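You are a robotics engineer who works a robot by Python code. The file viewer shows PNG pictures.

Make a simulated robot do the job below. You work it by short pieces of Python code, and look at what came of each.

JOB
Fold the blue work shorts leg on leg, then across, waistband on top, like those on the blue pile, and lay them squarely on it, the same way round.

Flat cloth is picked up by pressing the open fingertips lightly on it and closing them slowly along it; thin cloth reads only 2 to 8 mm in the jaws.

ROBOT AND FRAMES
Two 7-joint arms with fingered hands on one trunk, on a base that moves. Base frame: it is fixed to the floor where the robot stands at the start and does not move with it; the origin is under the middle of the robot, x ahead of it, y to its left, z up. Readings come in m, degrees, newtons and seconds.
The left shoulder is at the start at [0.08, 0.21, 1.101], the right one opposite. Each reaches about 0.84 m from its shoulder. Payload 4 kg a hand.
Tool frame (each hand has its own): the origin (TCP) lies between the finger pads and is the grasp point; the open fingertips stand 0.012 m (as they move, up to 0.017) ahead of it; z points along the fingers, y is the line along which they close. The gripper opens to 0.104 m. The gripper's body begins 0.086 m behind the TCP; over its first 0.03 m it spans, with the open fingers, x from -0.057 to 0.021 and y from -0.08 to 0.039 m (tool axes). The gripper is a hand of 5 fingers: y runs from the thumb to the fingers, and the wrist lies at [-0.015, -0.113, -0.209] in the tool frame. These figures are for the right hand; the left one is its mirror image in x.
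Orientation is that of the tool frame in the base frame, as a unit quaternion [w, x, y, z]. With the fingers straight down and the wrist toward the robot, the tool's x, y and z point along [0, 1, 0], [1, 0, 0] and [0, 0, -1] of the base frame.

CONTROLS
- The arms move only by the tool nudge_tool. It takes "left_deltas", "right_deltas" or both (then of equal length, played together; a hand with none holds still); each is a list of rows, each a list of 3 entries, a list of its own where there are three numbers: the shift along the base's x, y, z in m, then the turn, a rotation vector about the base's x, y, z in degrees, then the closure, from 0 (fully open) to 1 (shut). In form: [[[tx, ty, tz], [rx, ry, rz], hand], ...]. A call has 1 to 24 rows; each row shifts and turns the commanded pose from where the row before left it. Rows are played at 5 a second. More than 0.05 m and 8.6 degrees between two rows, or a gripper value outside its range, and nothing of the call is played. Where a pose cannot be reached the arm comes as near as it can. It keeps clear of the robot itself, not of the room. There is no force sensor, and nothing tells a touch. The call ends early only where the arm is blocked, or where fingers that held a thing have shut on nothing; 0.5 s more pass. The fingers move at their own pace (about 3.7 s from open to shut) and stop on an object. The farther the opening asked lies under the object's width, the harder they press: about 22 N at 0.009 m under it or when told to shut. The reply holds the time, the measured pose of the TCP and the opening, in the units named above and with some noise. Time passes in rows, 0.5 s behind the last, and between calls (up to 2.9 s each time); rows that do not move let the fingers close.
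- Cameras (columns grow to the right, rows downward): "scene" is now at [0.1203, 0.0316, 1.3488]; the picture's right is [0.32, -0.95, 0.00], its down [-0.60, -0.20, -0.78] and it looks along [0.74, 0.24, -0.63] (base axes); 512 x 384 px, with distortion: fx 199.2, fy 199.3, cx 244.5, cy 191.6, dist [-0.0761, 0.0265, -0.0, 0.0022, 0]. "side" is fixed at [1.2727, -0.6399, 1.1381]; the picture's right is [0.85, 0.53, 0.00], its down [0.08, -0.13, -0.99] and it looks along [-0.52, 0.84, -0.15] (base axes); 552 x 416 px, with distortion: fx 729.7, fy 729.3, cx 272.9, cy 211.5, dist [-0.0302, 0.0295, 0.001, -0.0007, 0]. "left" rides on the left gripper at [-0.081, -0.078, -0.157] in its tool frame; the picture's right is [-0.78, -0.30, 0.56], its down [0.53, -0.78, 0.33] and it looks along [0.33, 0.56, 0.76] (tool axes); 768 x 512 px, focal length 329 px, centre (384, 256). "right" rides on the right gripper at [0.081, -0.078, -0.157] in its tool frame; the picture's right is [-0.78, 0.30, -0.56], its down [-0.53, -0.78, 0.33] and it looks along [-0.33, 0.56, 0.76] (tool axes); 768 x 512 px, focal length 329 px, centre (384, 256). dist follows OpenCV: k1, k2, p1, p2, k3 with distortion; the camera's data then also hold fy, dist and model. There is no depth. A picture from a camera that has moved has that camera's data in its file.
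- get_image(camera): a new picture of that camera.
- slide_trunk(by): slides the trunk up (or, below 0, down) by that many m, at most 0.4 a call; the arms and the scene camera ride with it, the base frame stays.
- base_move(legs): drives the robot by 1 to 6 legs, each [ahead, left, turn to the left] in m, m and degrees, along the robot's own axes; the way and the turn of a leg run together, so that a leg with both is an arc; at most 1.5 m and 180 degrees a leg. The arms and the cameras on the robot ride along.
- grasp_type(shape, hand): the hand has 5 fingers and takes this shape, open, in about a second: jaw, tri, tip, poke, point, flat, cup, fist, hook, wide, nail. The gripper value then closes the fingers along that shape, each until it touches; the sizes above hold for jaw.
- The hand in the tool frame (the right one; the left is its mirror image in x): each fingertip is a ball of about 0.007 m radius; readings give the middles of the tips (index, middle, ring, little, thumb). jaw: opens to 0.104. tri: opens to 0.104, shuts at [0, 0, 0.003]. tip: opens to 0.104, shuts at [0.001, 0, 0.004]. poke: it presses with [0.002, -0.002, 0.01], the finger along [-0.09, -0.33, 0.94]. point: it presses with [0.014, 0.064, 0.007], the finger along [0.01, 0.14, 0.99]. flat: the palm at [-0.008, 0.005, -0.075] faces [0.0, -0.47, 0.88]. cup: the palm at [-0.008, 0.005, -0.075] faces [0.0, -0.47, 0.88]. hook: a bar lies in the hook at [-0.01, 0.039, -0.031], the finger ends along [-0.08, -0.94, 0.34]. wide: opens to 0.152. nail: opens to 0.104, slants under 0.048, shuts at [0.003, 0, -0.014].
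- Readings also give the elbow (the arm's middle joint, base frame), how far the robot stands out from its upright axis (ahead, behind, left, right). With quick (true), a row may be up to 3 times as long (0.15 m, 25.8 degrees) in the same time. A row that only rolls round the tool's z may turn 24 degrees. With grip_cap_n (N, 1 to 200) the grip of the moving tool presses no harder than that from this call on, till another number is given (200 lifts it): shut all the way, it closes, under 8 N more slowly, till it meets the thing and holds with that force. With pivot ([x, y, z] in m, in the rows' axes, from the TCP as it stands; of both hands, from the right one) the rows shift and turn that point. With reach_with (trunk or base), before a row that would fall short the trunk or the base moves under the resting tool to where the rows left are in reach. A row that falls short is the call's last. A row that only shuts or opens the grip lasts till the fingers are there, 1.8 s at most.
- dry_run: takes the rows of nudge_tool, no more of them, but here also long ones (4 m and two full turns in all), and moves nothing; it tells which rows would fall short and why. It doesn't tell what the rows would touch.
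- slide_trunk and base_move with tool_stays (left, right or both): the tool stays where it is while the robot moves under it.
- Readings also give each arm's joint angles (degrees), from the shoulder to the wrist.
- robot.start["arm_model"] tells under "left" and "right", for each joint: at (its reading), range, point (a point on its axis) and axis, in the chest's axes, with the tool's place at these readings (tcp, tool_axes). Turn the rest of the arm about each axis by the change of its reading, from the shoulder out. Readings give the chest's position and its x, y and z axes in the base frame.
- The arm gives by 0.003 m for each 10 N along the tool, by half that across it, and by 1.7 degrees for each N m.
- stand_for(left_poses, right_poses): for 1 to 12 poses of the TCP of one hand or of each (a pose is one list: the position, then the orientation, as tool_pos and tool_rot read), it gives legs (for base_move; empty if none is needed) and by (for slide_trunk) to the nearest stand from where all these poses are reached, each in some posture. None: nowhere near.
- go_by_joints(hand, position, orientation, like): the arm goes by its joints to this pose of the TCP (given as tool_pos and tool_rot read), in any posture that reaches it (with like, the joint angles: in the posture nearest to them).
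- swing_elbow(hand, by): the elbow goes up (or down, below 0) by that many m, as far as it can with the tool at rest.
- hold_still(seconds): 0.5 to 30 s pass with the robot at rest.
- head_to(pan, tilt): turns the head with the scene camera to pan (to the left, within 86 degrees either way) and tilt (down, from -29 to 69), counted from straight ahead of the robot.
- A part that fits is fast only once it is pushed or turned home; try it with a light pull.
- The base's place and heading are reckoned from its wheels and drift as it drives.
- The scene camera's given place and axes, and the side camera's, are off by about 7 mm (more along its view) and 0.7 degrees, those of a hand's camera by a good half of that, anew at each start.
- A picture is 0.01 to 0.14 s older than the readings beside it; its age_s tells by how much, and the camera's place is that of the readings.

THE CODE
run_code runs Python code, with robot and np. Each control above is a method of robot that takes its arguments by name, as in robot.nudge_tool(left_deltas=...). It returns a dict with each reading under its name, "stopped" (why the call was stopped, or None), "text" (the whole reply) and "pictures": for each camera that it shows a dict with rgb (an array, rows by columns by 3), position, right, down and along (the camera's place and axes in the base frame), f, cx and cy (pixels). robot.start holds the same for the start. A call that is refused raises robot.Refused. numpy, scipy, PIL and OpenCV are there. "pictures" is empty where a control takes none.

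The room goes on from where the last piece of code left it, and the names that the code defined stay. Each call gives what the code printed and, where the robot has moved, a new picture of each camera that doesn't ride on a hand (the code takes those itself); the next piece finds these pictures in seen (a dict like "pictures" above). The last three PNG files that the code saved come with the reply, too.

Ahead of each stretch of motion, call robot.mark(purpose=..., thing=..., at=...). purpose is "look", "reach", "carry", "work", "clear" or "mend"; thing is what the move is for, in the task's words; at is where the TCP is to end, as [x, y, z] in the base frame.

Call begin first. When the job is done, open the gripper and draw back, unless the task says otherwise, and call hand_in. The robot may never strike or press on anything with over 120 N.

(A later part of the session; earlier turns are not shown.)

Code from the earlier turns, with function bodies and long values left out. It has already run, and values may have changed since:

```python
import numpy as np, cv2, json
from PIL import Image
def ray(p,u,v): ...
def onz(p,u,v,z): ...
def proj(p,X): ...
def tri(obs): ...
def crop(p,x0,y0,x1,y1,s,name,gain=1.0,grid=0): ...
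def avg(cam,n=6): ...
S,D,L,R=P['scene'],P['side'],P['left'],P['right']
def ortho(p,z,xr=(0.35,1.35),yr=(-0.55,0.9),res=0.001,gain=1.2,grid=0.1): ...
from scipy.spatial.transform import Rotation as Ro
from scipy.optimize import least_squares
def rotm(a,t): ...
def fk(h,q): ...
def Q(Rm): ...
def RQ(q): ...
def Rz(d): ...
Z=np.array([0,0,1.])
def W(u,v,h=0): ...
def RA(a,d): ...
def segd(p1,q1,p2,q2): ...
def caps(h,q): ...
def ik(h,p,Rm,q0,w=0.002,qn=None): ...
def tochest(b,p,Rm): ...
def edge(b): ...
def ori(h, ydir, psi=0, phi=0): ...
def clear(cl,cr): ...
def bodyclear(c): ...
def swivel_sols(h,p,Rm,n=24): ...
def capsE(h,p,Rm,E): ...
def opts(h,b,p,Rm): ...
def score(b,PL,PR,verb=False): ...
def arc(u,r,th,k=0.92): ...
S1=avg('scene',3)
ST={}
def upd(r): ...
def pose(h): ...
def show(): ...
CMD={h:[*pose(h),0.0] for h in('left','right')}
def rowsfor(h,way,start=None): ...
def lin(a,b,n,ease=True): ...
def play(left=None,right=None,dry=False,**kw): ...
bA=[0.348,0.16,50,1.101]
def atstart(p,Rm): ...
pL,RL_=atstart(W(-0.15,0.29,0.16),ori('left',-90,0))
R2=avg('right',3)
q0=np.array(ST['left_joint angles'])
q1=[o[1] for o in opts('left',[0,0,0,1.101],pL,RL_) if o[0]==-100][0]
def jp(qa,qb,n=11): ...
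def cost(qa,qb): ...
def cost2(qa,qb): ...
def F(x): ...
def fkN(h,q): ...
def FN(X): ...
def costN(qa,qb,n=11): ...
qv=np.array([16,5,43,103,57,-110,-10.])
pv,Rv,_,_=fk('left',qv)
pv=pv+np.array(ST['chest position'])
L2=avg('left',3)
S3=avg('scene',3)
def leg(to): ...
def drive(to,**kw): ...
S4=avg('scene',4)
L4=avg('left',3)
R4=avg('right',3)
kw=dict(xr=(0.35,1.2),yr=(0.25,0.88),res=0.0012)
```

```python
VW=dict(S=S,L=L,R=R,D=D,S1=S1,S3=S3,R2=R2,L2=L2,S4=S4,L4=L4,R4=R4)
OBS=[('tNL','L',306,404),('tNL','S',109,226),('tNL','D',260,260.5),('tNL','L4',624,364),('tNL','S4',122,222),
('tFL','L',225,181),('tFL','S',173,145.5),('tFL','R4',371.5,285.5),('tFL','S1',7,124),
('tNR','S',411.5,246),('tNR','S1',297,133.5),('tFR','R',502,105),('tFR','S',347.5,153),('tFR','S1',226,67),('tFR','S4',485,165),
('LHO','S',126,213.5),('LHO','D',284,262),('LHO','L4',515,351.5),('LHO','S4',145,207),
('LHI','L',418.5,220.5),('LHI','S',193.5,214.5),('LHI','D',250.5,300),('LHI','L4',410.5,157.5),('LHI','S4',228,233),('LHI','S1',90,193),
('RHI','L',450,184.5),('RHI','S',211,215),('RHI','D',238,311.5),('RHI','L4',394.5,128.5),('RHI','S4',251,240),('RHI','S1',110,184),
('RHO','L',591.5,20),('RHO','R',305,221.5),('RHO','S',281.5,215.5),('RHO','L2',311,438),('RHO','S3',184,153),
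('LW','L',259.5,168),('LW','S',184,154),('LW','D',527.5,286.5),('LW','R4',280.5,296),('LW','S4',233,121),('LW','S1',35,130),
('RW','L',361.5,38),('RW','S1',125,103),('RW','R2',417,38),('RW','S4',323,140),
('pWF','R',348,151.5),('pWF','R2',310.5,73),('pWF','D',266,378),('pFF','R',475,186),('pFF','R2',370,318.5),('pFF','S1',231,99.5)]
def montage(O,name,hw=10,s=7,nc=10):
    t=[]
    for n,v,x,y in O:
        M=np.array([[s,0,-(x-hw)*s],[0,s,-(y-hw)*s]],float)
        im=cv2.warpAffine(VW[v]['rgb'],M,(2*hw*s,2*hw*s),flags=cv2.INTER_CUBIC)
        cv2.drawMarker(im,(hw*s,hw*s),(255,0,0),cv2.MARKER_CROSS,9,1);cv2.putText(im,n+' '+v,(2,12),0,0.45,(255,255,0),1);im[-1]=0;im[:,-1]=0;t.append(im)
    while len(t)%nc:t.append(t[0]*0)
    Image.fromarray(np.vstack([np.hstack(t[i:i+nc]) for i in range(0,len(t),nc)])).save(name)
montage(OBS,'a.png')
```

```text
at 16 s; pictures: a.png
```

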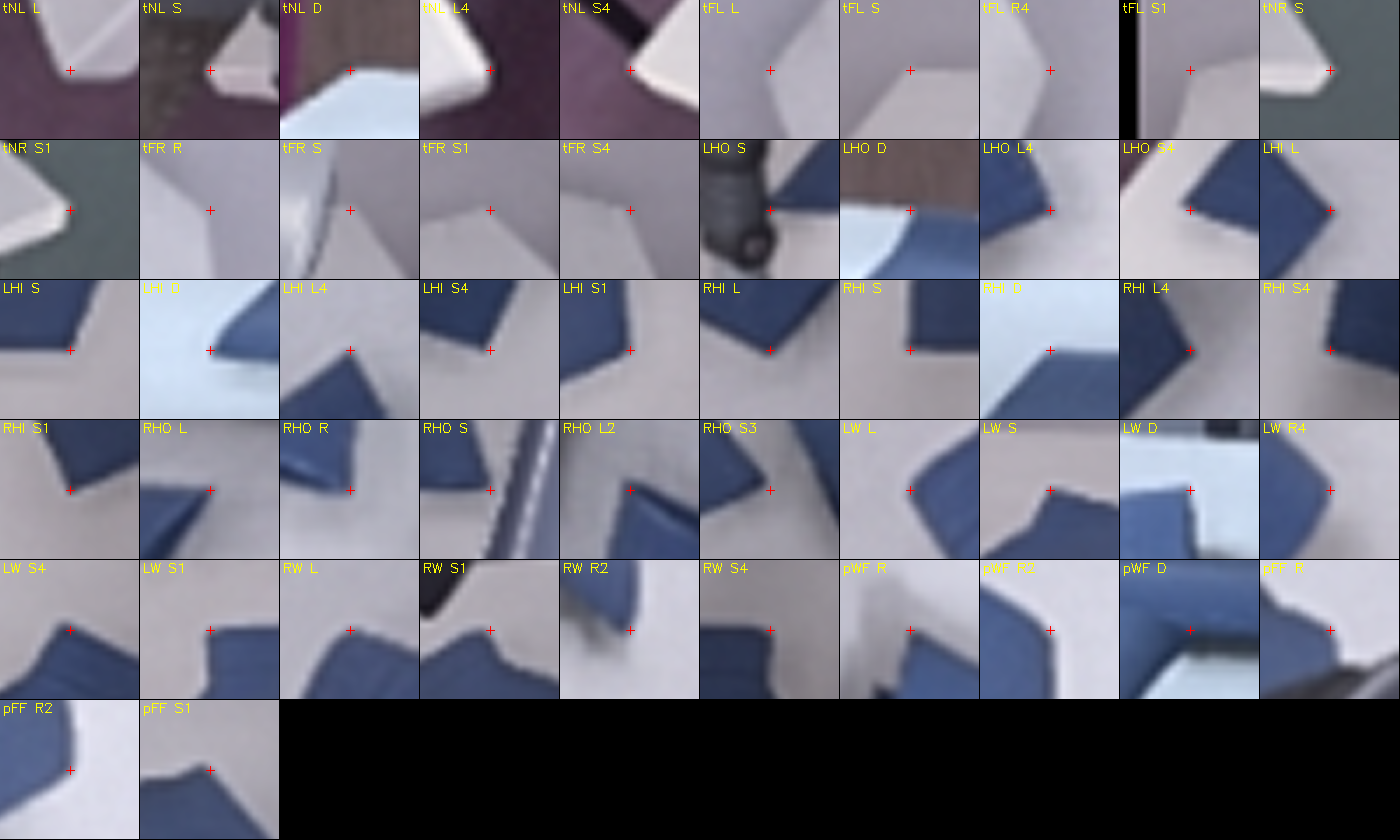

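```python
FIX={('tNL','L'):(304.5,403),('tNL','S'):(108.3,226),('tFR','S'):(347.5,152.3),('tFR','S4'):(485,164.3),('LHO','S4'):(144.2,206.2),('LHI','L4'):(410.5,158),('RHI','S4'):(250.3,240),('RHO','L'):(591.5,19.4),('RHO','L2'):(310.8,436.5),('RHO','S3'):(183.3,152.2),('LW','S4'):(232.2,120.2),('LW','S1'):(34.6,129.7),('RW','S1'):(124.3,103),('RW','S4'):(323,139.4),('pFF','S1'):(230.5,98.9),('LHI','S4'):(227.7,232.7),('tNR','S1'):(296.8,133)}
OBS=[(n,v,*FIX.get((n,v),(x,y))) for n,v,x,y in OBS if (n,v) not in [('pWF','D')]]
CAMOF=lambda v:v[0]
STAND={v:(1 if v[-1]=='4' and v[0]!='D' else 0) for v in VW}
def corr(p,e,drift=None,ctr=None):
    q=dict(p);B=np.stack([p['right'],p['down'],p['along']],1)
    pos=np.array(p['position'])+B@e[:3];B=B@Ro.from_rotvec(e[3:6]).as_matrix()
    if drift is not None:
        Rd=Rz(np.degrees(drift[2]));pos=Rd@(pos-ctr)+ctr+np.array([drift[0],drift[1],0]);B=Rd@B
    q['position']=pos;q['right'],q['down'],q['along']=B.T;return q
names=sorted(set(o[0] for o in OBS));cams='SLRD'
X0=np.array([tri([(VW[v],x,y) for n,v,x,y in OBS if n==nn])[0] if nn!='tNR' else onz(S,411.5,246,0.783) for nn in names])
ctr=np.array([0.351,0.158,0])
def res(x):
    E=x[:24].reshape(4,6);dr=x[24:27];zt=x[27];X=x[28:].reshape(-1,3);o=[]
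    VV={v:corr(VW[v],E[cams.index(v[0])],dr if STAND[v] else None,ctr) for v in VW}
    for n,v,a,b in OBS:
        sg=(0.5 if v[0]=='S' else 0.9)*(2 if n in('LW','RW','pWF','pFF') else 1)
        o+=list((proj(VV[v],X[names.index(n)])[0]-[a,b])/sg)
    for i,c in enumerate(cams):
        k=1 if c in 'SD' else 0.55
        o+=list(E[i,:3]/(0.005*k))+list(E[i,3:]/(np.radians(0.5)*k))
    o+=list(dr/[0.006,0.006,0.012])
    for n in names:
        if n[0]=='t':o.append((X[names.index(n),2]-zt)/0.0007)
    return np.array(o)
x0=np.r_[np.zeros(27),0.783,X0.ravel()];sol=least_squares(res,x0,x_scale=0.003);x=sol.x
cov=np.linalg.inv(sol.jac.T@sol.jac);print('chi',np.sum(sol.fun**2),len(sol.fun)-len(x))
EE={c:x[i*6:i*6+6] for i,c in enumerate(cams)}
for c in cams:print(c,np.round(EE[c][:3]*1000,1),np.round(np.degrees(EE[c][3:]),2))
print('drift',x[24:26]*1000,np.degrees(x[26]),'zt',x[27],np.sqrt(cov[27,27]))
LM=dict(zip(names,x[28:].reshape(-1,3)));DR=x[24:27]
for n in names:print(n,np.round(LM[n],4).tolist())
```

```text
chi 35.16645197975444 69
S [2.8 2.5 0.4] [ 0.25 -0.08 -0.29]
L [ 4.   3.3 -5.1] [-0.07  0.06 -0.15]
R [-2.2  2.3 -1.4] [-0.13  0.02  0.12]
D [1.6 1.1 0.5] [-0.39  0.3   0.14]
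drift [ 0.038 -1.684] -0.9706888836535729 zt 0.7771606091937039 0.0026135780495903167
LHI [0.5864, 0.3977, 0.7798]
LHO [0.4983, 0.6654, 0.7835]
LW [0.9931, 0.694, 0.7931]
RHI [0.6069, 0.3312, 0.7805]
RHO [0.6914, 0.064, 0.7855]
RW [1.1158, 0.329, 0.7844]
pFF [0.9741, -0.1816, 0.8008]
pWF [0.8236, 0.0635, 0.804]
tFL [1.1012, 0.8518, 0.7771]
tFR [1.3768, -0.2347, 0.7771]
tNL [0.4224, 0.6831, 0.7772]
tNR [0.6942, -0.4024, 0.7772]
at 16 s; pictures: none, as the robot has not moved
```

```python
def told(X): return Rz(-np.degrees(DR[2]))@(np.array(X)-ctr-np.array([DR[0],DR[1],0]))+ctr
def cam(c,n=3): return corr(avg(c,n),EE[{'scene':'S','left':'L','right':'R','side':'D'}[c]])
T={n:told(LM[n]) for n in LM}
hd=T['LHO']-T['RHO'];TH=np.degrees(np.arctan2(-hd[0],hd[1]));ZT=0.777
U=Rz(TH)@np.array([1,0,0.]);V=Rz(TH)@np.array([0,1,0.])
cr=told(onz(corr(L,EE['L']),370.5,154,0.780));C=cr[:2]
def uvh(X): d=np.array(X)-W(0,0,0);return np.array([d@U,d@V,d[2]])
print(TH,C)
for n in T:print(n,np.round(uvh(T[n]),4))
L4c=corr(L4,EE['L']);R4c=corr(R4,EE['R'])
print('waist seam end',uvh(onz(R4c,250.5,266,0.786)),'corner',uvh(onz(R4c,280.5,296,0.793)),'hem',uvh(onz(L4c,515,351.5,0.783)),uvh(onz(L4c,420,388,0.783)))
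print('waist centre',uvh(told(onz(corr(L,EE['L']),320.5,116,0.781))))
cl=1-0.042/0.104
gL=(W(-0.162,0.292,0.04),ori('left',-90,0,-4),cl);gR=(W(0.265,0.165,0.045),ori('right',90,32,0),cl)
wl=lin(CMD['left'],gL,12);wr=lin(CMD['right'],gR,12)
play(wl,wr,dry=True)
```

```text
18.768956661344234 [0.772 0.433]
LHI [-0.189  0.034  0.003]
LHO [-0.191  0.315  0.006]
LW [0.289 0.191 0.016]
RHI [-0.19  -0.036  0.004]
RHO [-0.191 -0.316  0.009]
RW [ 0.294 -0.194  0.007]
pFF [ 0.003 -0.637  0.024]
pWF [-0.066 -0.357  0.027]
tFL [0.44  0.308 0.   ]
tFR [ 0.37 -0.81  0.  ]
tNL [-0.258  0.355  0.   ]
tNR [-0.331 -0.761  0.   ]
waist seam end [0.249 0.196 0.009] corner [0.288 0.191 0.016] hem [-0.191  0.315  0.006] [-0.091  0.309  0.006]
waist centre [0.228 0.002 0.004]
every row is in reach
left fingertips at the last pose, as now bent (base frame): [[0.537, 0.6, 0.818], [0.554, 0.605, 0.817], [0.57, 0.609, 0.821], [0.583, 0.618, 0.84], [0.507, 0.713, 0.811]]
right fingertips at the last pose, as now bent (base frame): [[0.956, 0.703, 0.816], [0.97, 0.707, 0.825], [0.981, 0.712, 0.837], [0.987, 0.716, 0.856], [0.984, 0.633, 0.82]]
at 16 s; pictures: scene, side
```

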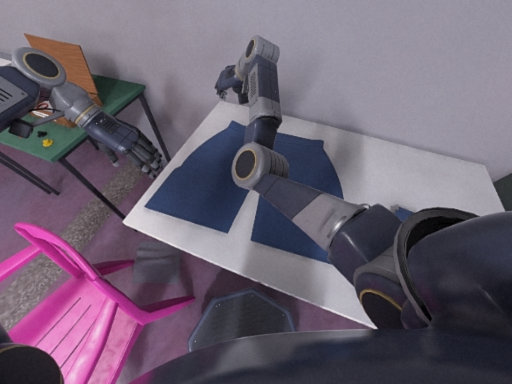

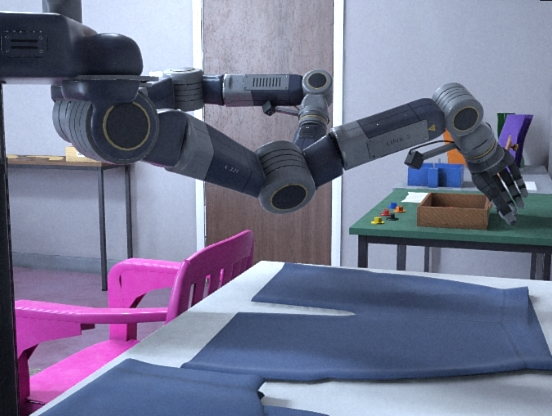

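```python
def sync():
    for h in CMD: CMD[h]=[*pose(h),CMD[h][2]]
sync()
gL=(W(-0.164,0.288,0.04),ori('left',-90,0,-4),cl);gR=(W(0.265,0.169,0.045),ori('right',90,32,0),cl)
robot.mark(purpose='reach',thing='left waist and hem corners of the blue work shorts',at=W(0.265,0.169,0.012).tolist())
r=play(lin(CMD['left'],gL,12),lin(CMD['right'],gR,12));show()
def err():
    for h in CMD:
        p,Rm=pose(h);print(h,'uvh',np.round(uvh(p),4).tolist(),'err mm',np.round((p-CMD[h][0])*1000,1),'deg',np.round(Ro.from_matrix(Rm@CMD[h][1].T).as_rotvec(degrees=True),2),'w',ST[h+'_width'])
        print('   tips uvh',np.round([uvh(p+Rm@np.array(t)) for t in np.array(ST[h+'_fingertips'])[[0,1,4]]],4).tolist())
err()
L5=cam('left');R5=cam('right')
Image.fromarray(np.hstack([L5['rgb'],R5['rgb']])).save('a.png')
crop(L5,330,220,570,460,4,'b.png',1.5,10);crop(R5,250,200,490,440,4,'c.png',1.5,10)
```

```text
{"left joints allow a turn about the tool's z of": [80.0, -70.0], "right joints allow a turn about the tool's z of": [50.0, -10.0]}
left [0.5248, 0.6507, 0.8171] w 0.0424 q [36.6, 85.3, -100.7, 60.0, 131.7, -86.7, -104.2] elb [0.226, 0.655, 1.081]
   tips tool [[-0.0061, 0.0277, 0.0038], [0.0116, 0.028, 0.0034], [0.0278, 0.029, -0.0002], [0.0003, -0.0293, 0.0029]]  z [0.8152, 0.8156, 0.8193, 0.8316, 0.8122]
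right [0.9687, 0.6755, 0.8232] w 0.0424 q [-10.6, 69.4, 42.3, 30.1, -10.2, -53.1, -87.1] elb [0.68, 0.342, 0.982]
   tips tool [[0.0053, 0.0275, 0.0039], [-0.0111, 0.028, 0.0041], [-0.0265, 0.0293, 0.0002], [0.0, -0.0289, 0.0028]]  z [0.8171, 0.8256, 0.8371, 0.8566, 0.8209]
base [0.3498, 0.1609, 51.0] chest [0.3501, 0.1651, 1.1013] t 20.0
left uvh [-0.164, 0.2862, 0.0401] err mm [ 0.6 -1.7  0.1] deg [ 0.05 -0.02  0.12] w 0.0424
   tips uvh [[-0.1701, 0.2583, 0.0382], [-0.1524, 0.258, 0.0386], [-0.1638, 0.3152, 0.0352]]
right uvh [0.2642, 0.1668, 0.0462] err mm [-0.  -2.3  1.2] deg [-0.01 -0.13  0.14] w 0.0424
   tips uvh [[0.2618, 0.1943, 0.0401], [0.2758, 0.1949, 0.0486], [0.2658, 0.1379, 0.0439]]
at 20 s; pictures: scene, side, a.png, b.png, c.png
```

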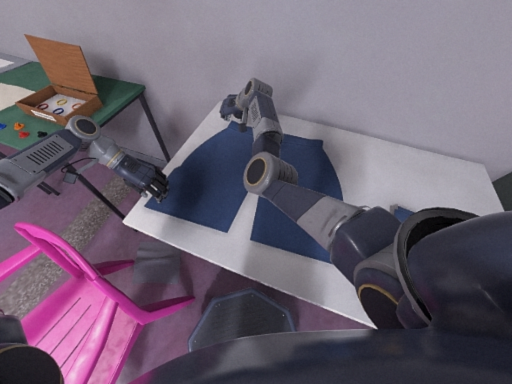

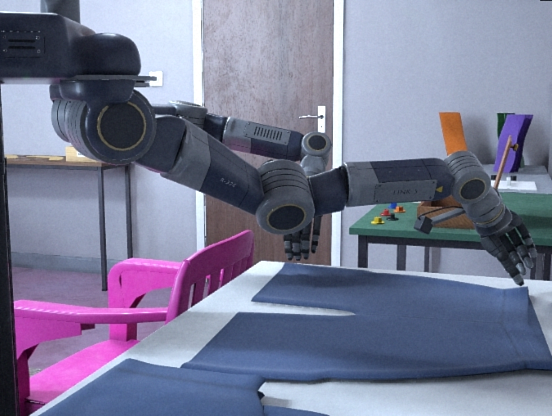

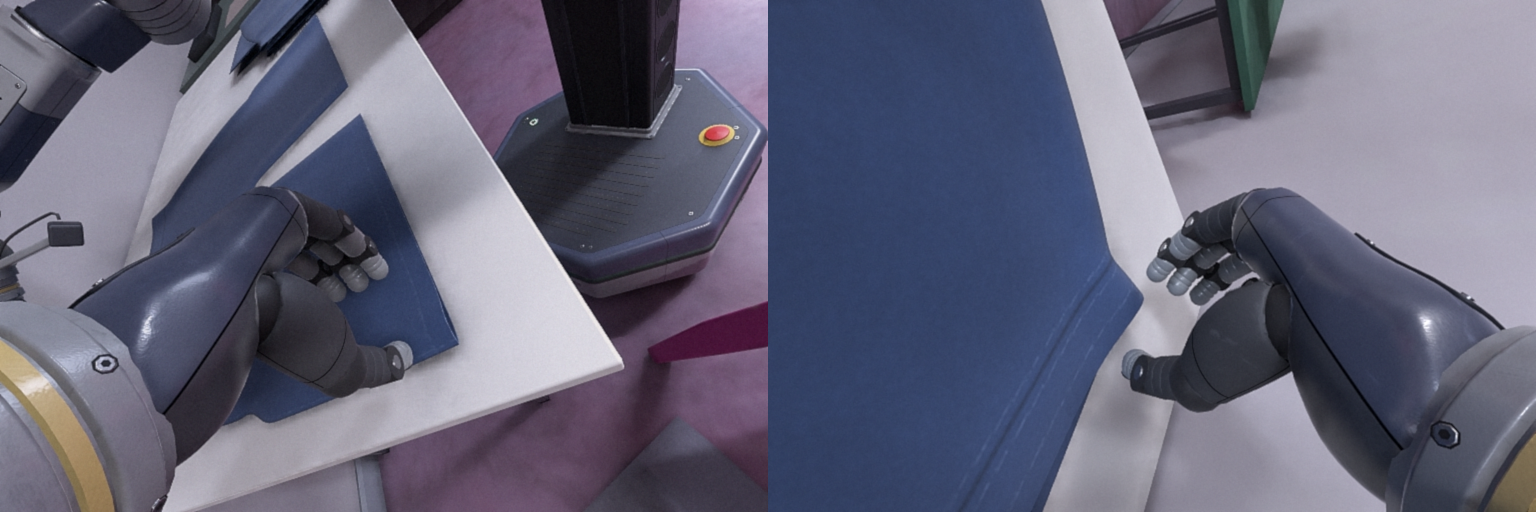

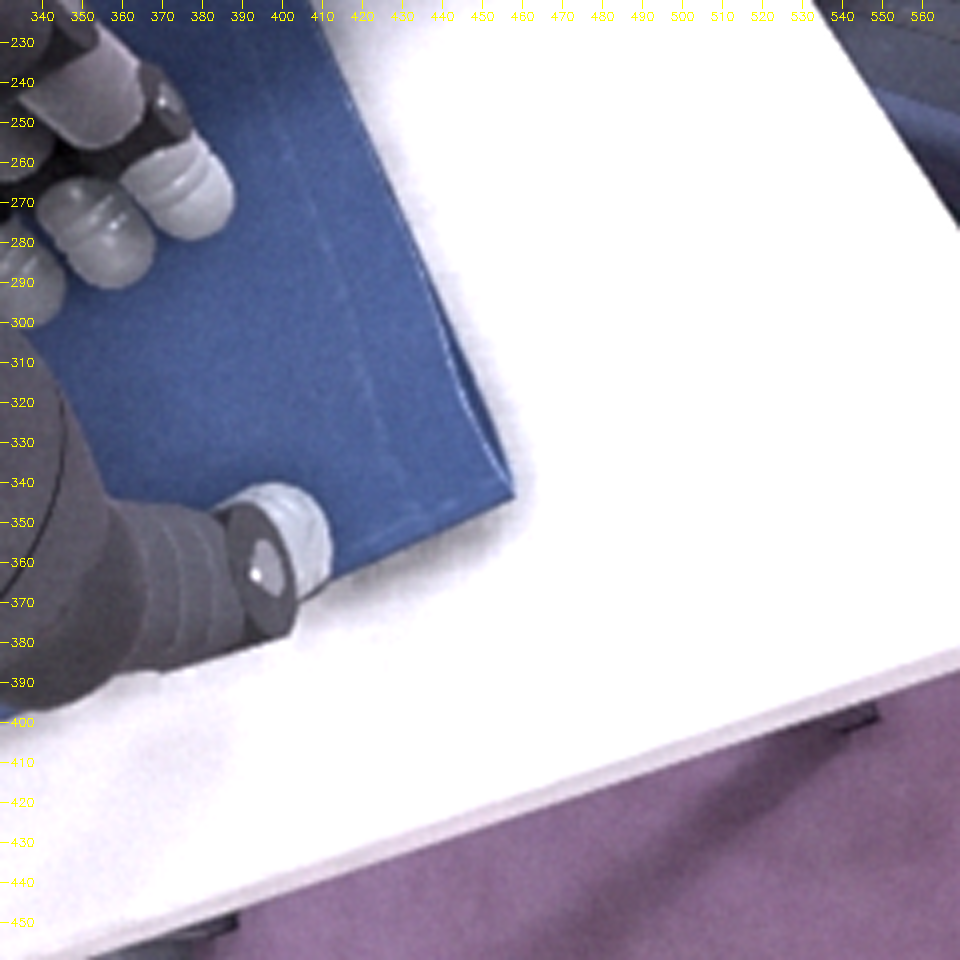

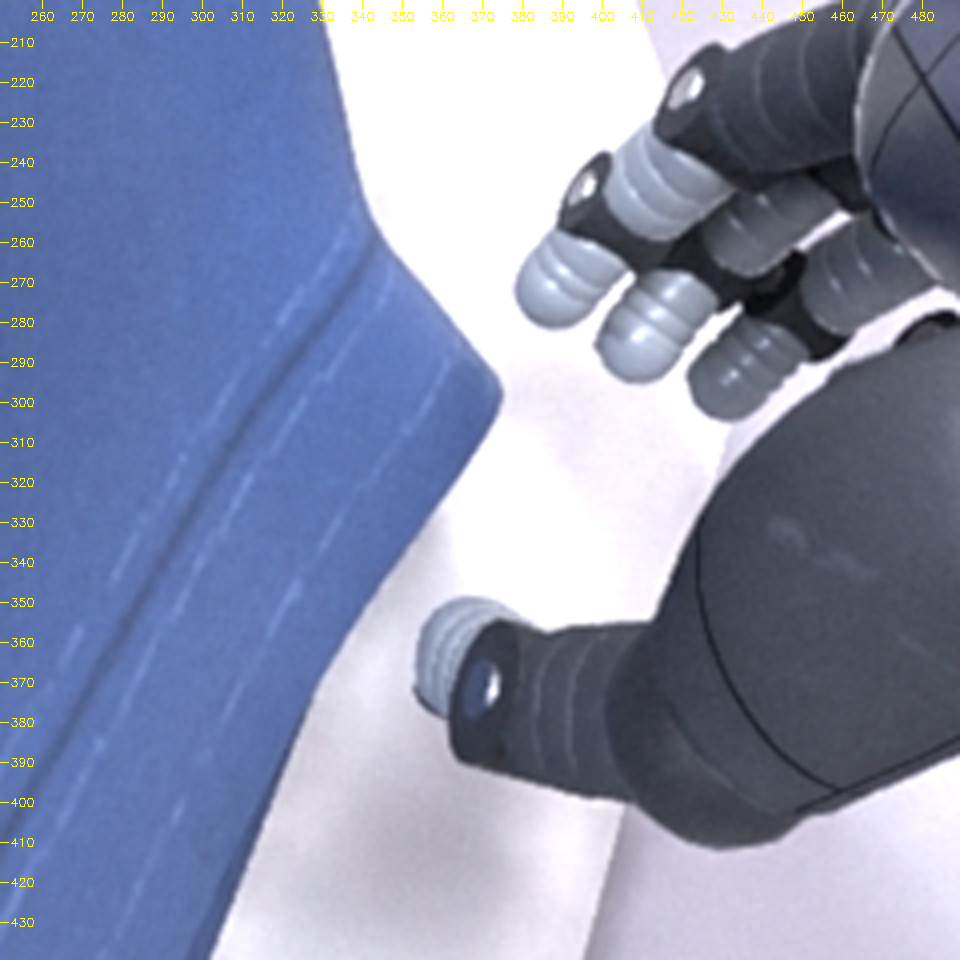

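```python
def t2(o): X,e=tri(o);return np.round(uvh(X),4).tolist(),e
print('hem',t2([(L4c,515,351.5),(L5,458,343)]))
print('tNL',t2([(L4c,624,364),(L5,623,363)]))
print('LHI',t2([(L4c,410.5,158),(L5,360,114)]))
print('waist seam',t2([(R4c,250.5,266),(R5,344,258)]))
print('waist corner',t2([(R4c,280.5,296),(R5,375,298)]))
print(uvh(onz(L5,458,343,0.783)),uvh(onz(L5,413,364,0.783)),uvh(onz(L5,623,363,0.777)))
print(uvh(onz(R5,344,258,0.786)),uvh(onz(R5,375,298,0.793)))
for h,p_ in(('left',L5),('right',R5)):
    p,Rm=pose(h);print(proj(p_,p+np.array(ST[h+'_fingertips'])@Rm.T).round(1).tolist())
D5=cam('side');crop(D5,440,220,552,320,8,'a.png',1.2,10)
p,Rm=pose('right');print(proj(D5,p+np.array(ST['right_fingertips'])@Rm.T).round(1).tolist())
```

```text
hem ([-0.1914, 0.3157, 0.008], [0.0002, 0.0002])
tNL ([-0.2586, 0.3548, -0.0082], [0.0003, 0.0003])
LHI ([-0.1892, 0.0316, 0.0014], [0.0, 0.0])
waist seam ([0.2453, 0.192, 0.0152], [0.0008, 0.0008])
waist corner ([0.2824, 0.1869, 0.0232], [0.0009, 0.0009])
[-0.191  0.315  0.006] [-0.159  0.313  0.006] [-0.258  0.356  0.   ]
[0.253 0.197 0.009] [0.294 0.193 0.016]
[[375.6, 267.3], [354.5, 280.7], [332.7, 290.2], [303.7, 294.7], [394.6, 355.1]]
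[[389.4, 270.5], [409.0, 283.0], [430.7, 291.6], [462.8, 297.4], [368.4, 359.0]]
[[508.8, 270.6], [516.9, 266.4], [523.4, 260.4], [528.1, 250.0], [514.1, 276.1]]
at 20 s; pictures: a.png
```

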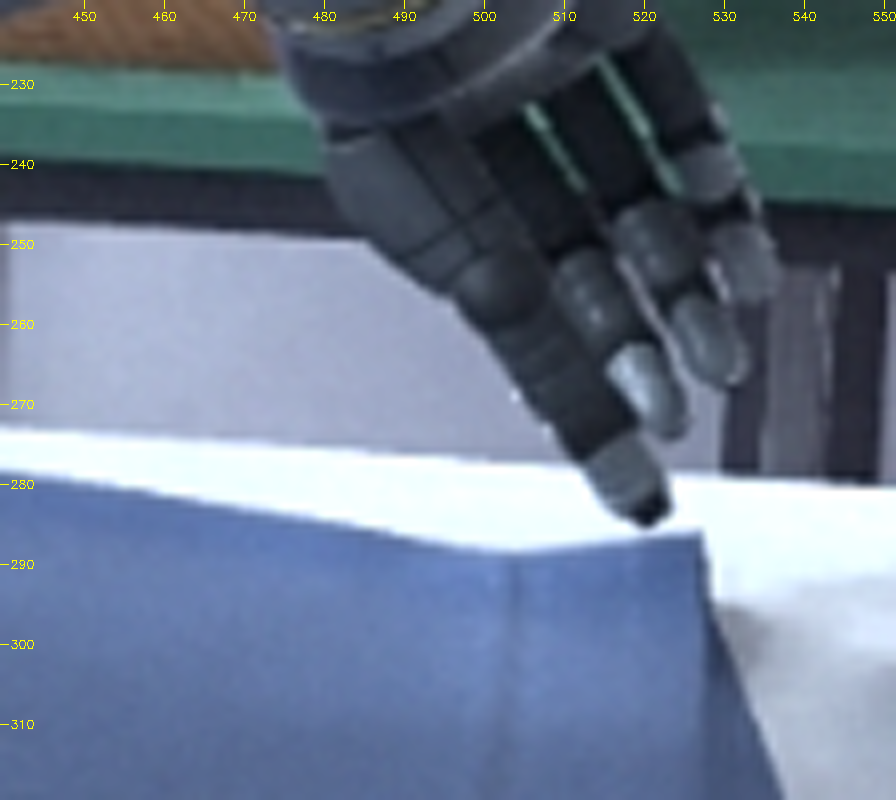

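```python
gL=(W(-0.166,0.295,0.0165),ori('left',-90,0,-4),cl);gR=(W(0.266,0.177,0.017),ori('right',90,32,0),cl)
def two(a,b,n):
    mid=(np.r_[b[0][:2],a[0][2]-0.006],b[1],b[2]);return lin(a,mid,2,False)+lin(mid,b,n,False)
r=play(two(CMD['left'],gL,4),two(CMD['right'],gR,4));err();show()
L6=cam('left');R6=cam('right')
crop(L6,300,220,540,460,4,'b.png',1.3,10);crop(R6,280,200,520,440,4,'c.png',1.3,10)
```

```text
{"left joints allow a turn about the tool's z of": [80.0, -70.0], "right joints allow a turn about the tool's z of": [50.0, -10.0]}
left uvh [-0.1666, 0.2931, 0.0171] err mm [ 0.  -2.   0.6] deg [ 0.05 -0.02  0.12] w 0.0425
   tips uvh [[-0.1727, 0.2652, 0.0152], [-0.155, 0.2649, 0.0156], [-0.1664, 0.3221, 0.0122]]
right uvh [0.2648, 0.1744, 0.0184] err mm [-0.3 -2.8  1.4] deg [ 0.11 -0.22  0.17] w 0.0424
   tips uvh [[0.2623, 0.2019, 0.0123], [0.2763, 0.2025, 0.0209], [0.2664, 0.1456, 0.016]]
left [0.5201, 0.6564, 0.7941] w 0.0425 q [36.3, 83.4, -102.4, 57.7, 131.2, -85.9, -107.0] elb [0.228, 0.654, 1.07]
   tips tool [[-0.0061, 0.0277, 0.0038], [0.0116, 0.028, 0.0034], [0.0278, 0.029, -0.0002], [0.0003, -0.0293, 0.0029]]  z [0.7922, 0.7926, 0.7963, 0.8086, 0.7892]
right [0.9668, 0.6829, 0.7954] w 0.0424 q [-9.2, 69.2, 42.0, 23.8, -9.7, -47.5, -87.3] elb [0.6861, 0.338, 0.98]
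   tips tool [[0.0053, 0.0275, 0.0039], [-0.0111, 0.028, 0.0041], [-0.0265, 0.0293, 0.0002], [0.0, -0.0289, 0.0028]]  z [0.7893, 0.7979, 0.8094, 0.8289, 0.793]
base [0.3498, 0.1609, 51.0] chest [0.3499, 0.1648, 1.1004] t 21.7
at 22 s; pictures: scene, side, b.png, c.png
```

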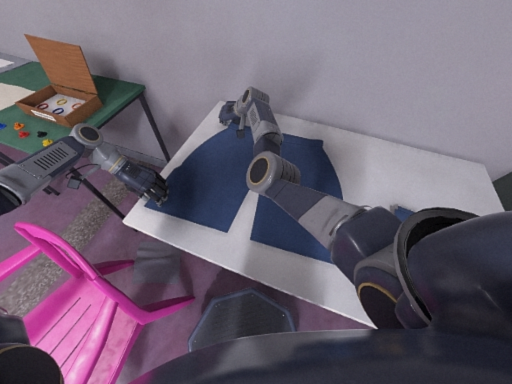

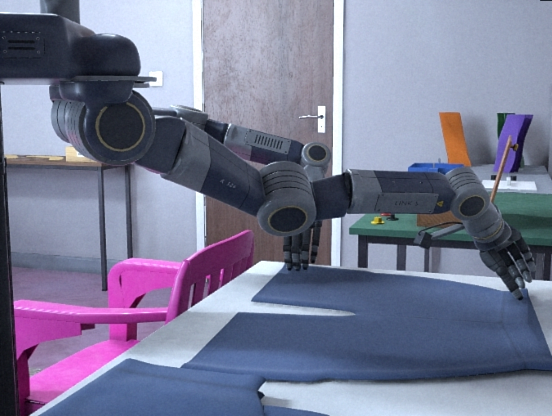

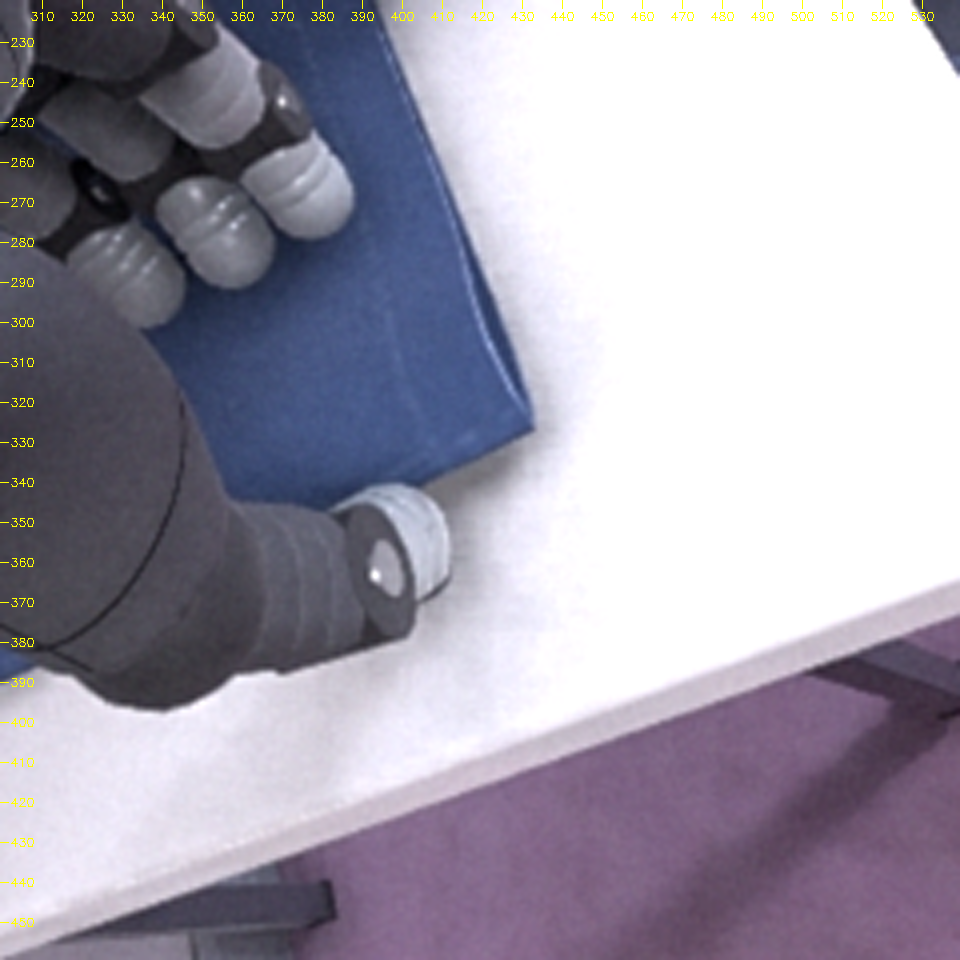

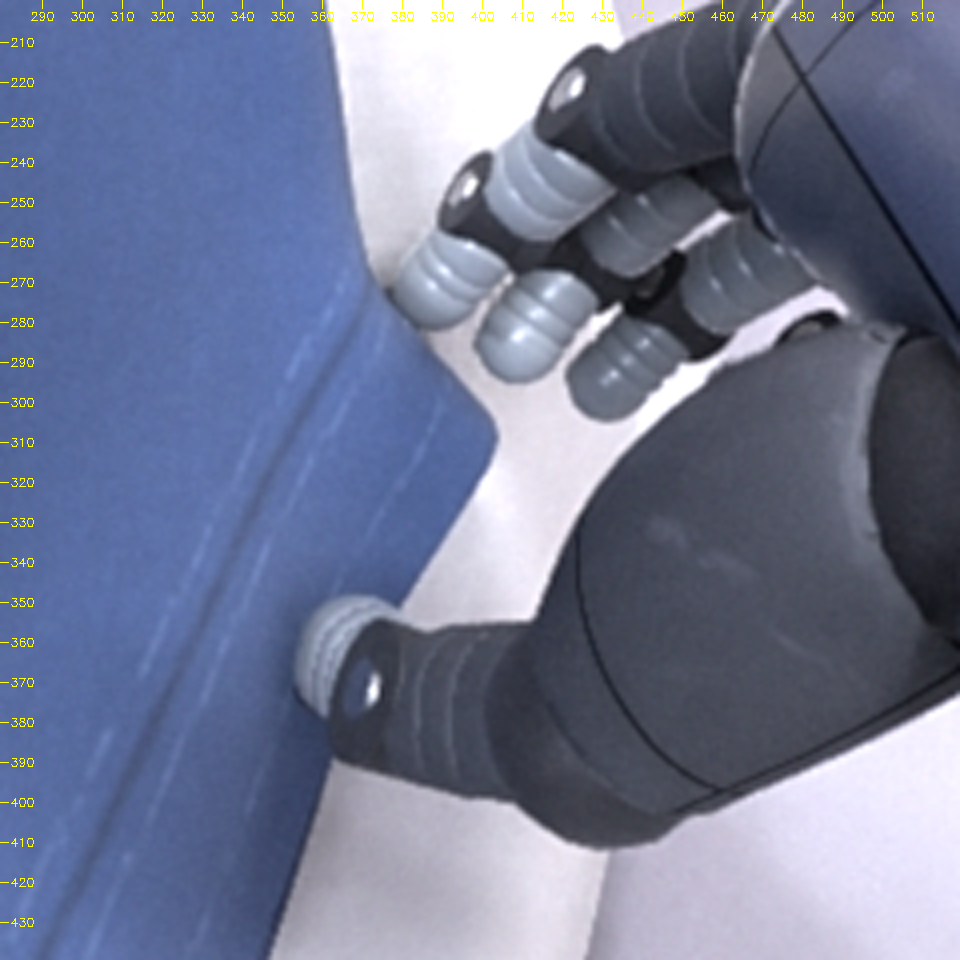

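```python
def shift(h,du=0,dv=0,dz=0,c=None,n=2):
    a=CMD[h];return lin(a,(a[0]+du*U+dv*V+dz*Z,a[1],a[2] if c is None else c),n,False)
r=play(shift('left',dz=-0.0045),shift('right',du=-0.002,dz=-0.005));err();show()
L7=cam('left');R7=cam('right')
crop(L7,300,220,540,460,4,'b.png',1.1,10);crop(R7,280,200,520,440,4,'c.png',1.1,10)
```

```text
{"left joints allow a turn about the tool's z of": [80.0, -70.0], "right joints allow a turn about the tool's z of": [50.0, -10.0]}
left uvh [-0.1664, 0.2936, 0.0166] err mm [ 0.1 -1.4  4.6] deg [0.37 0.15 0.12] w 0.0432
   tips uvh [[-0.1724, 0.2657, 0.0145], [-0.1547, 0.2655, 0.015], [-0.1661, 0.3227, 0.0119]]
right uvh [0.2638, 0.1748, 0.0174] err mm [ 0.5 -2.2  5.4] deg [ 0.55 -0.26 -0.07] w 0.0426
   tips uvh [[0.2614, 0.2031, 0.0113], [0.2754, 0.2028, 0.0201], [0.2653, 0.1459, 0.0148]]
left [0.5202, 0.657, 0.7936] w 0.0432 q [36.1, 83.3, -102.4, 57.4, 130.8, -85.9, -107.0] elb [0.229, 0.654, 1.07]
   tips tool [[-0.0061, 0.0277, 0.0038], [0.0116, 0.028, 0.0034], [0.0278, 0.029, -0.0002], [0.0003, -0.0293, 0.0029]]  z [0.7915, 0.792, 0.7956, 0.8079, 0.7889]
right [0.9657, 0.6829, 0.7944] w 0.0426 q [-9.3, 68.8, 42.1, 24.0, -9.4, -46.9, -87.4] elb [0.685, 0.338, 0.978]
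   tips tool [[0.0054, 0.0282, 0.004], [-0.0111, 0.028, 0.0041], [-0.0265, 0.0293, 0.0002], [0.0, -0.0289, 0.0028]]  z [0.7883, 0.7971, 0.8087, 0.8282, 0.7918]
base [0.3499, 0.1609, 51.0] chest [0.3492, 0.1635, 1.1006] t 22.5
at 22 s; pictures: scene, side, b.png, c.png
```

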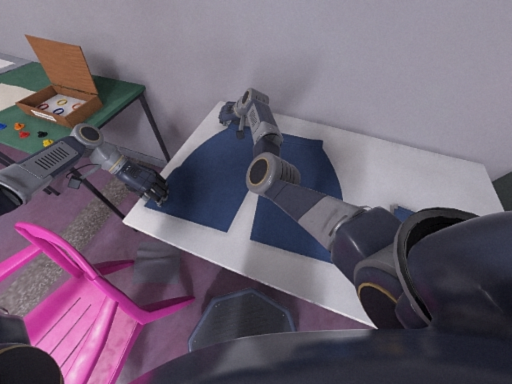

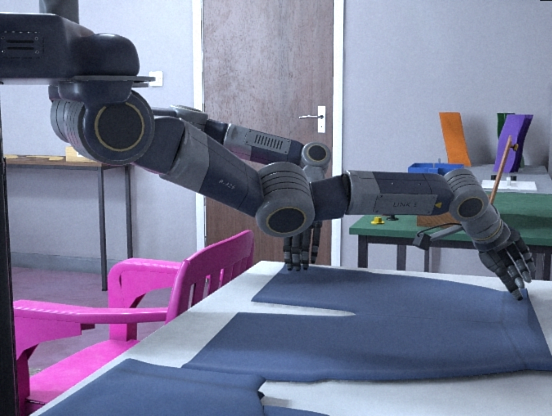

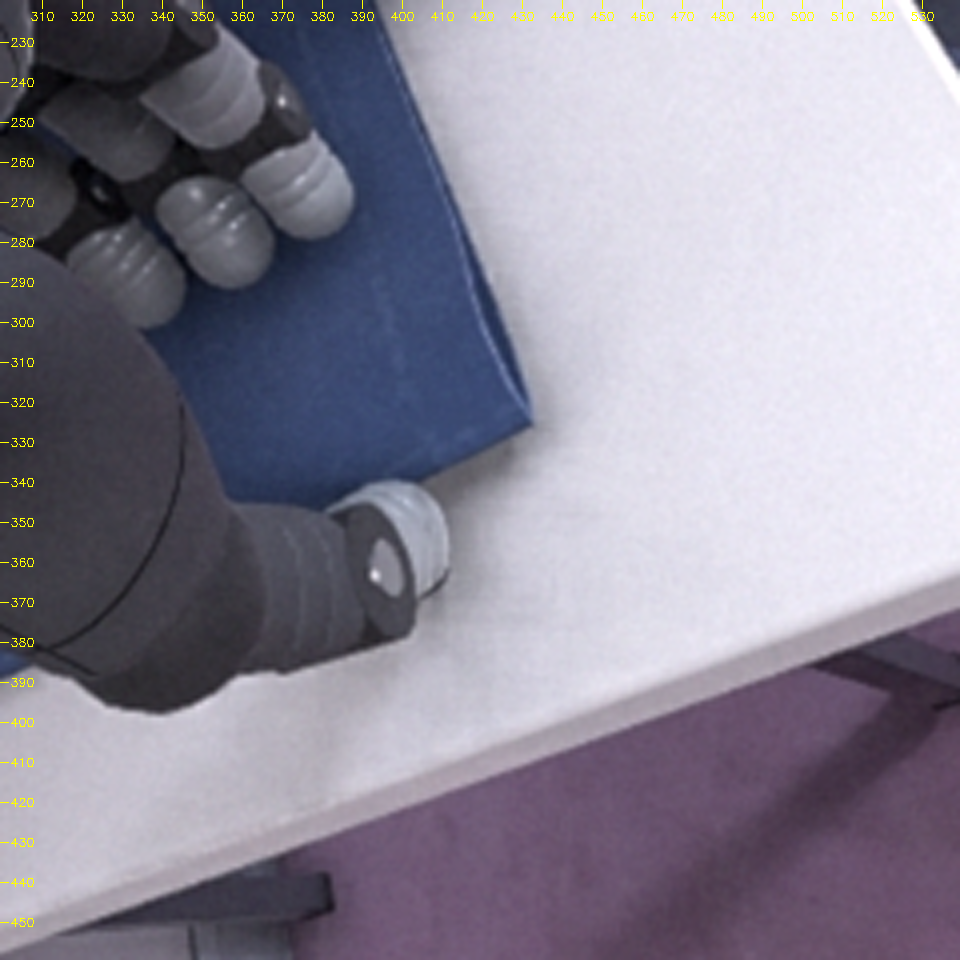

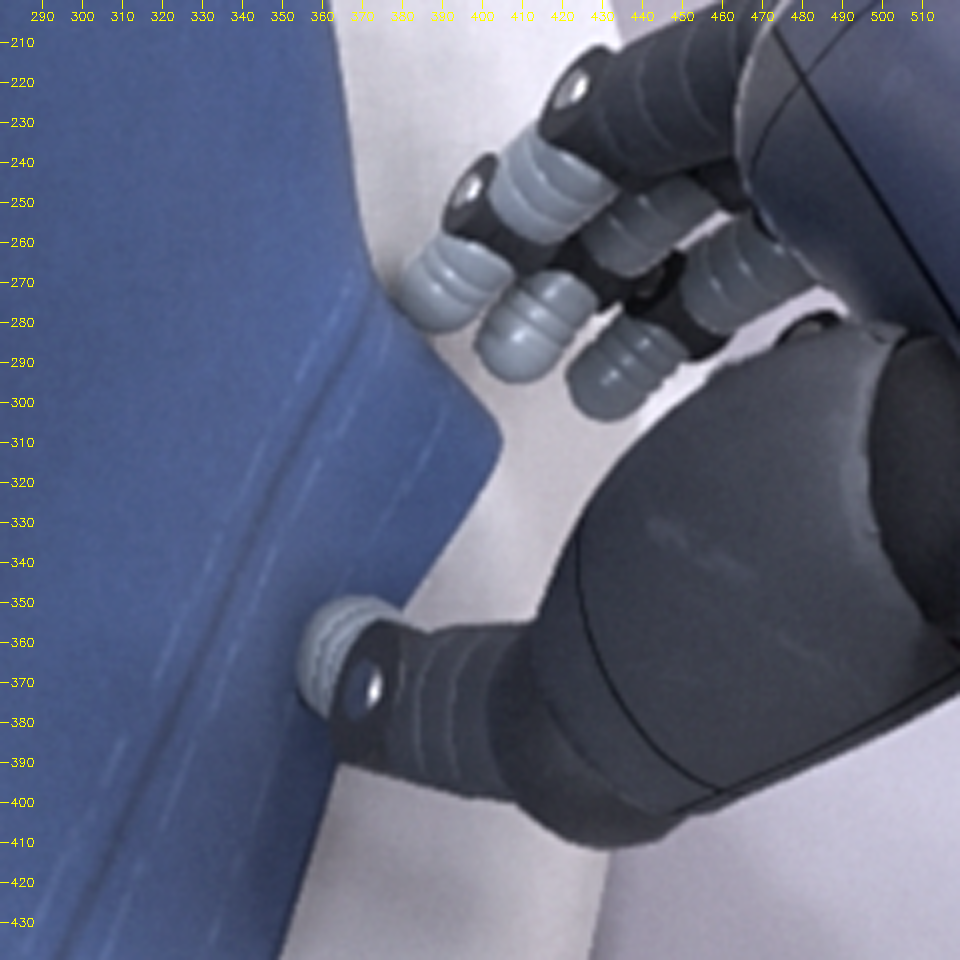

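```python
ZT=0.782
def closing(h,dv,dz,dphi,n=10,du=0):
    p,Rm,c=CMD[h];o=[]
    for i in range(1,n+1):
        s=i/n;k=min(1,i/2)
        o.append((p+s*(dv*V+du*U)+k*dz*Z,RA(U,dphi*k)@Rm,c+(1-c)*s))
    return o+[o[-1]]*3
robot.mark(purpose='work',thing='pinch the left seam of the blue work shorts at waistband and hem',at=W(0.264,0.16,0.012).tolist())
r=play(closing('left',-0.016,0.002,1.5),closing('right',-0.016,0.0015,2));err();show()
L8=cam('left');R8=cam('right')
crop(L8,280,180,540,440,4,'b.png',1.2,10);crop(R8,260,180,520,440,4,'c.png',1.2,10)
```

```text
{"left joints allow a turn about the tool's z of": [90.0, -70.0], "right joints allow a turn about the tool's z of": [50.0, -20.0]}
left uvh [-0.1662, 0.2773, 0.0106] err mm [ 0.4 -1.7  1.6] deg [-0.29  0.01 -0.24] w 0.0059
   tips uvh [[-0.1731, 0.2675, 0.007], [-0.1557, 0.2691, 0.0078], [-0.1678, 0.2814, 0.0105]]
right uvh [0.262, 0.1593, 0.0134] err mm [-1.3 -2.2  4.9] deg [ 0.53 -0.01  0.03] w 0.0
   tips uvh [[0.2587, 0.1664, 0.0068], [0.2749, 0.1611, 0.0164], [0.2653, 0.1545, 0.0102]]
left [0.5256, 0.6416, 0.7926] w 0.0059 q [36.2, 83.3, -102.2, 61.3, 129.6, -83.6, -104.2] elb [0.228, 0.654, 1.07]
   tips tool [[-0.0069, 0.0096, 0.0041], [0.0105, 0.008, 0.0032], [0.0272, 0.0047, 0.0006], [-0.0016, -0.0041, -0.0001]]  z [0.789, 0.7898, 0.7922, 0.8042, 0.7925]
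right [0.969, 0.6677, 0.7954] w 0.0 q [-10.4, 65.6, 43.9, 31.7, -5.3, -50.7, -91.4] elb [0.677, 0.334, 0.963]
   tips tool [[0.0065, 0.0068, 0.0041], [-0.0124, 0.0019, 0.0044], [-0.0283, -0.0005, -0.0004], [-0.0012, -0.005, 0.0043]]  z [0.7888, 0.7984, 0.8108, 0.8287, 0.7922]
base [0.3498, 0.1609, 51.0] chest [0.3491, 0.1642, 1.1004] t 25.6
at 26 s; pictures: scene, side, b.png, c.png
```

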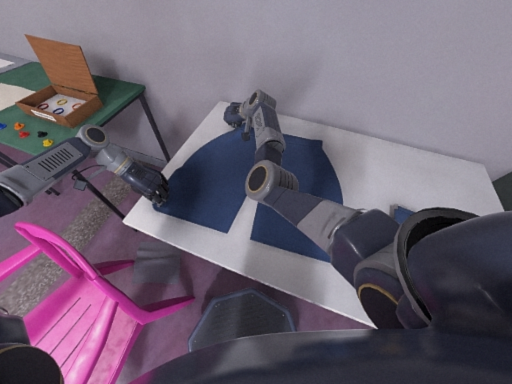

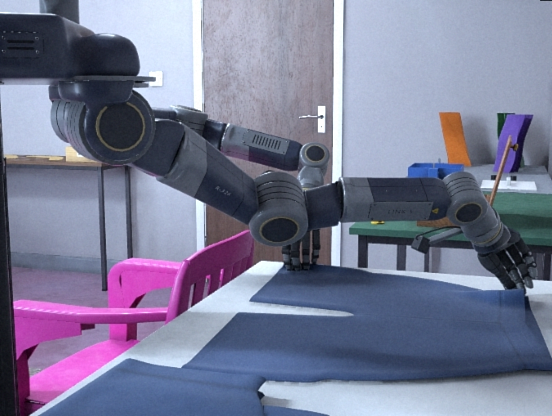

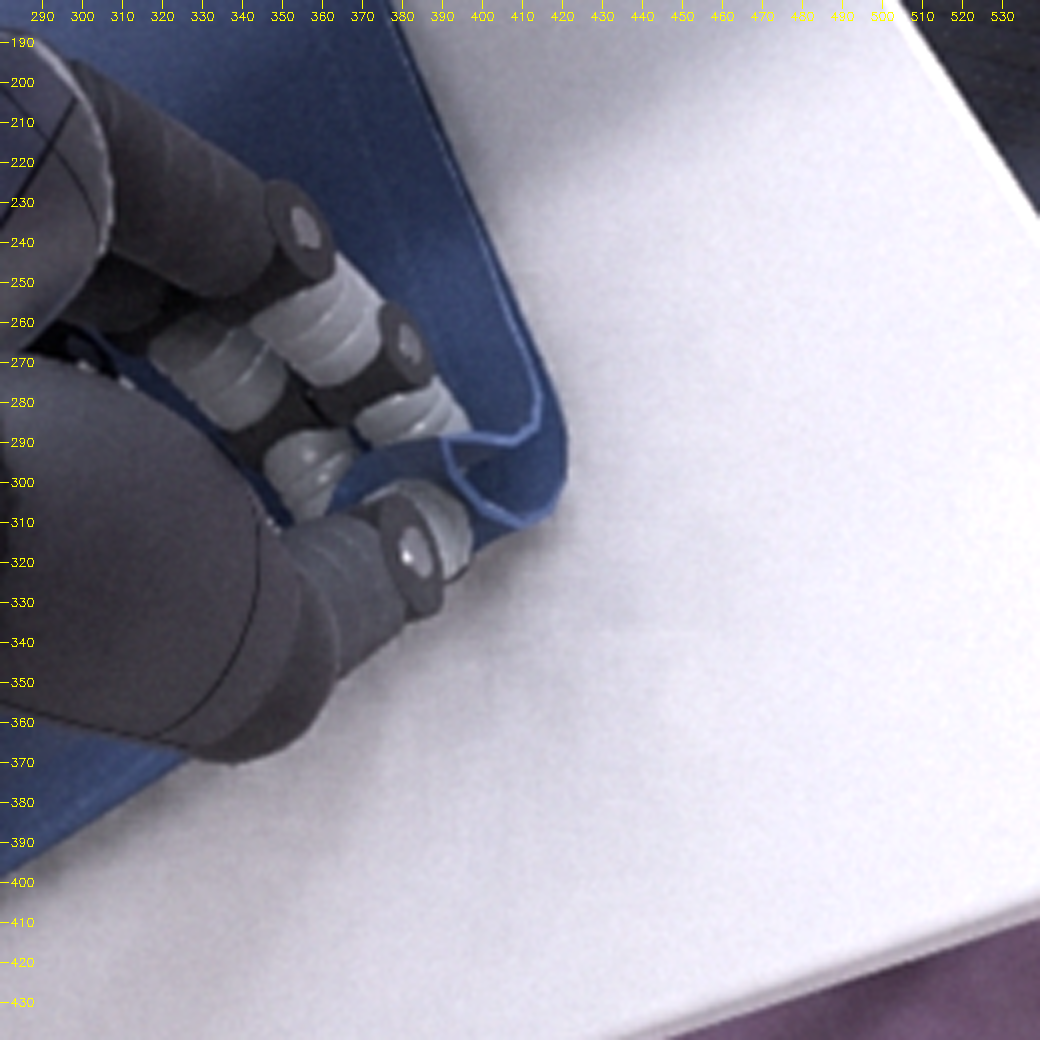

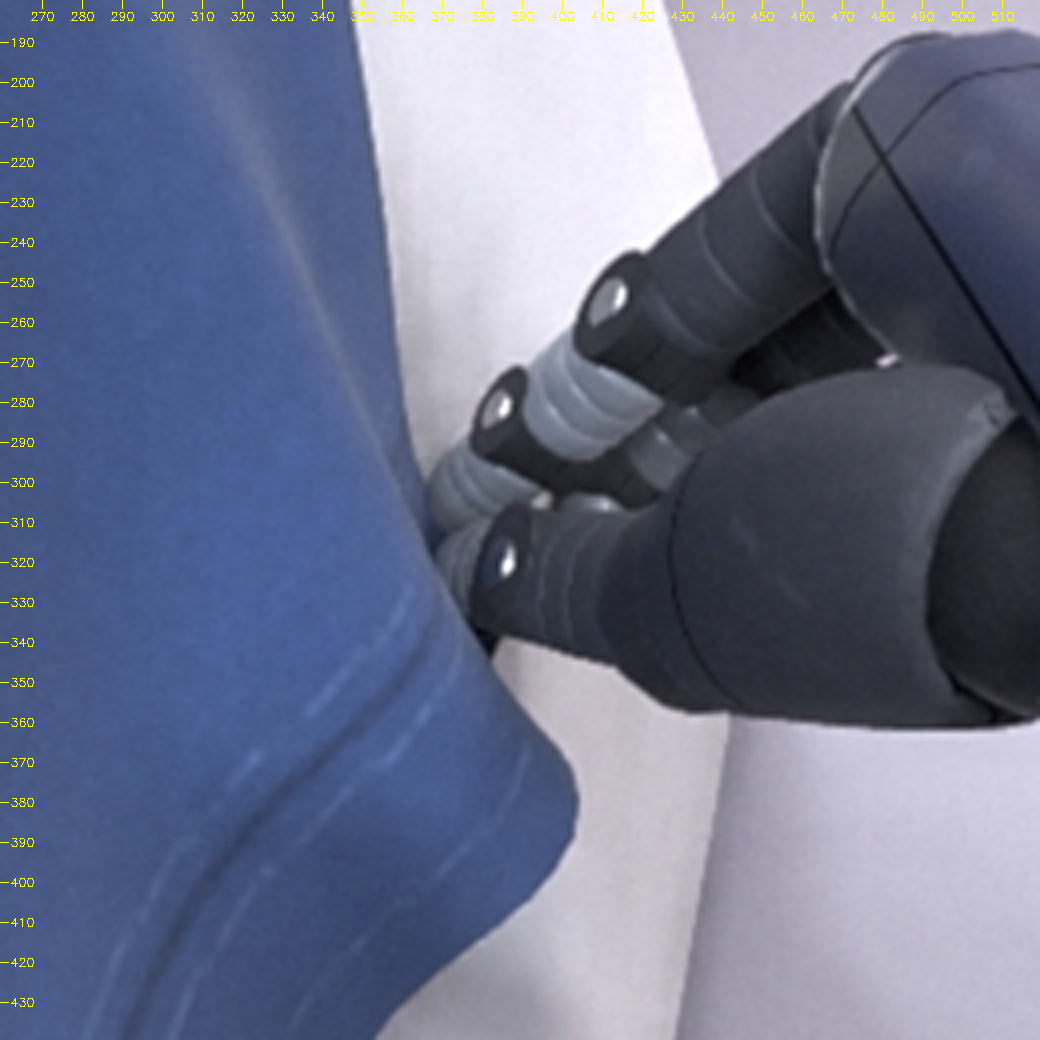

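```python
robot.mark(purpose='mend',thing='waistband corner of the blue work shorts',at=W(0.262,0.168,0.04).tolist())
cl2=1-0.05/0.104
a=CMD['right'];Rg=ori('right',90,30,3.5)
w=[(a[0]+0.014*Z+0.003*V,a[1],0.92),(a[0]+0.026*Z+0.006*V,a[1],0.84)]
w+=lin(w[-1],(W(0.262,0.170,0.042),Rg,cl2),7,False)
r=play(right=w);err()
R9=cam('right');D9=cam('side')
crop(R9,200,150,520,470,3,'c.png',1.2,10);crop(D9,400,220,552,340,7,'a.png',1.2,10)
```

```text
{"right joints allow a turn about the tool's z of": [60.0, -20.0]}
left uvh [-0.1658, 0.2773, 0.0109] err mm [ 0.8 -1.6  1.9] deg [-0.31  0.12 -0.24] w 0.0039
   tips uvh [[-0.1737, 0.2685, 0.0068], [-0.1548, 0.2711, 0.0088], [-0.1671, 0.2803, 0.0095]]
right uvh [0.2608, 0.1674, 0.0435] err mm [-0.3 -2.9  1.5] deg [ 0.09  0.07 -0.05] w 0.0468
   tips uvh [[0.2574, 0.1995, 0.0387], [0.2718, 0.1992, 0.0473], [0.2636, 0.1359, 0.0401]]
at 28 s; pictures: scene, side, c.png, a.png
```

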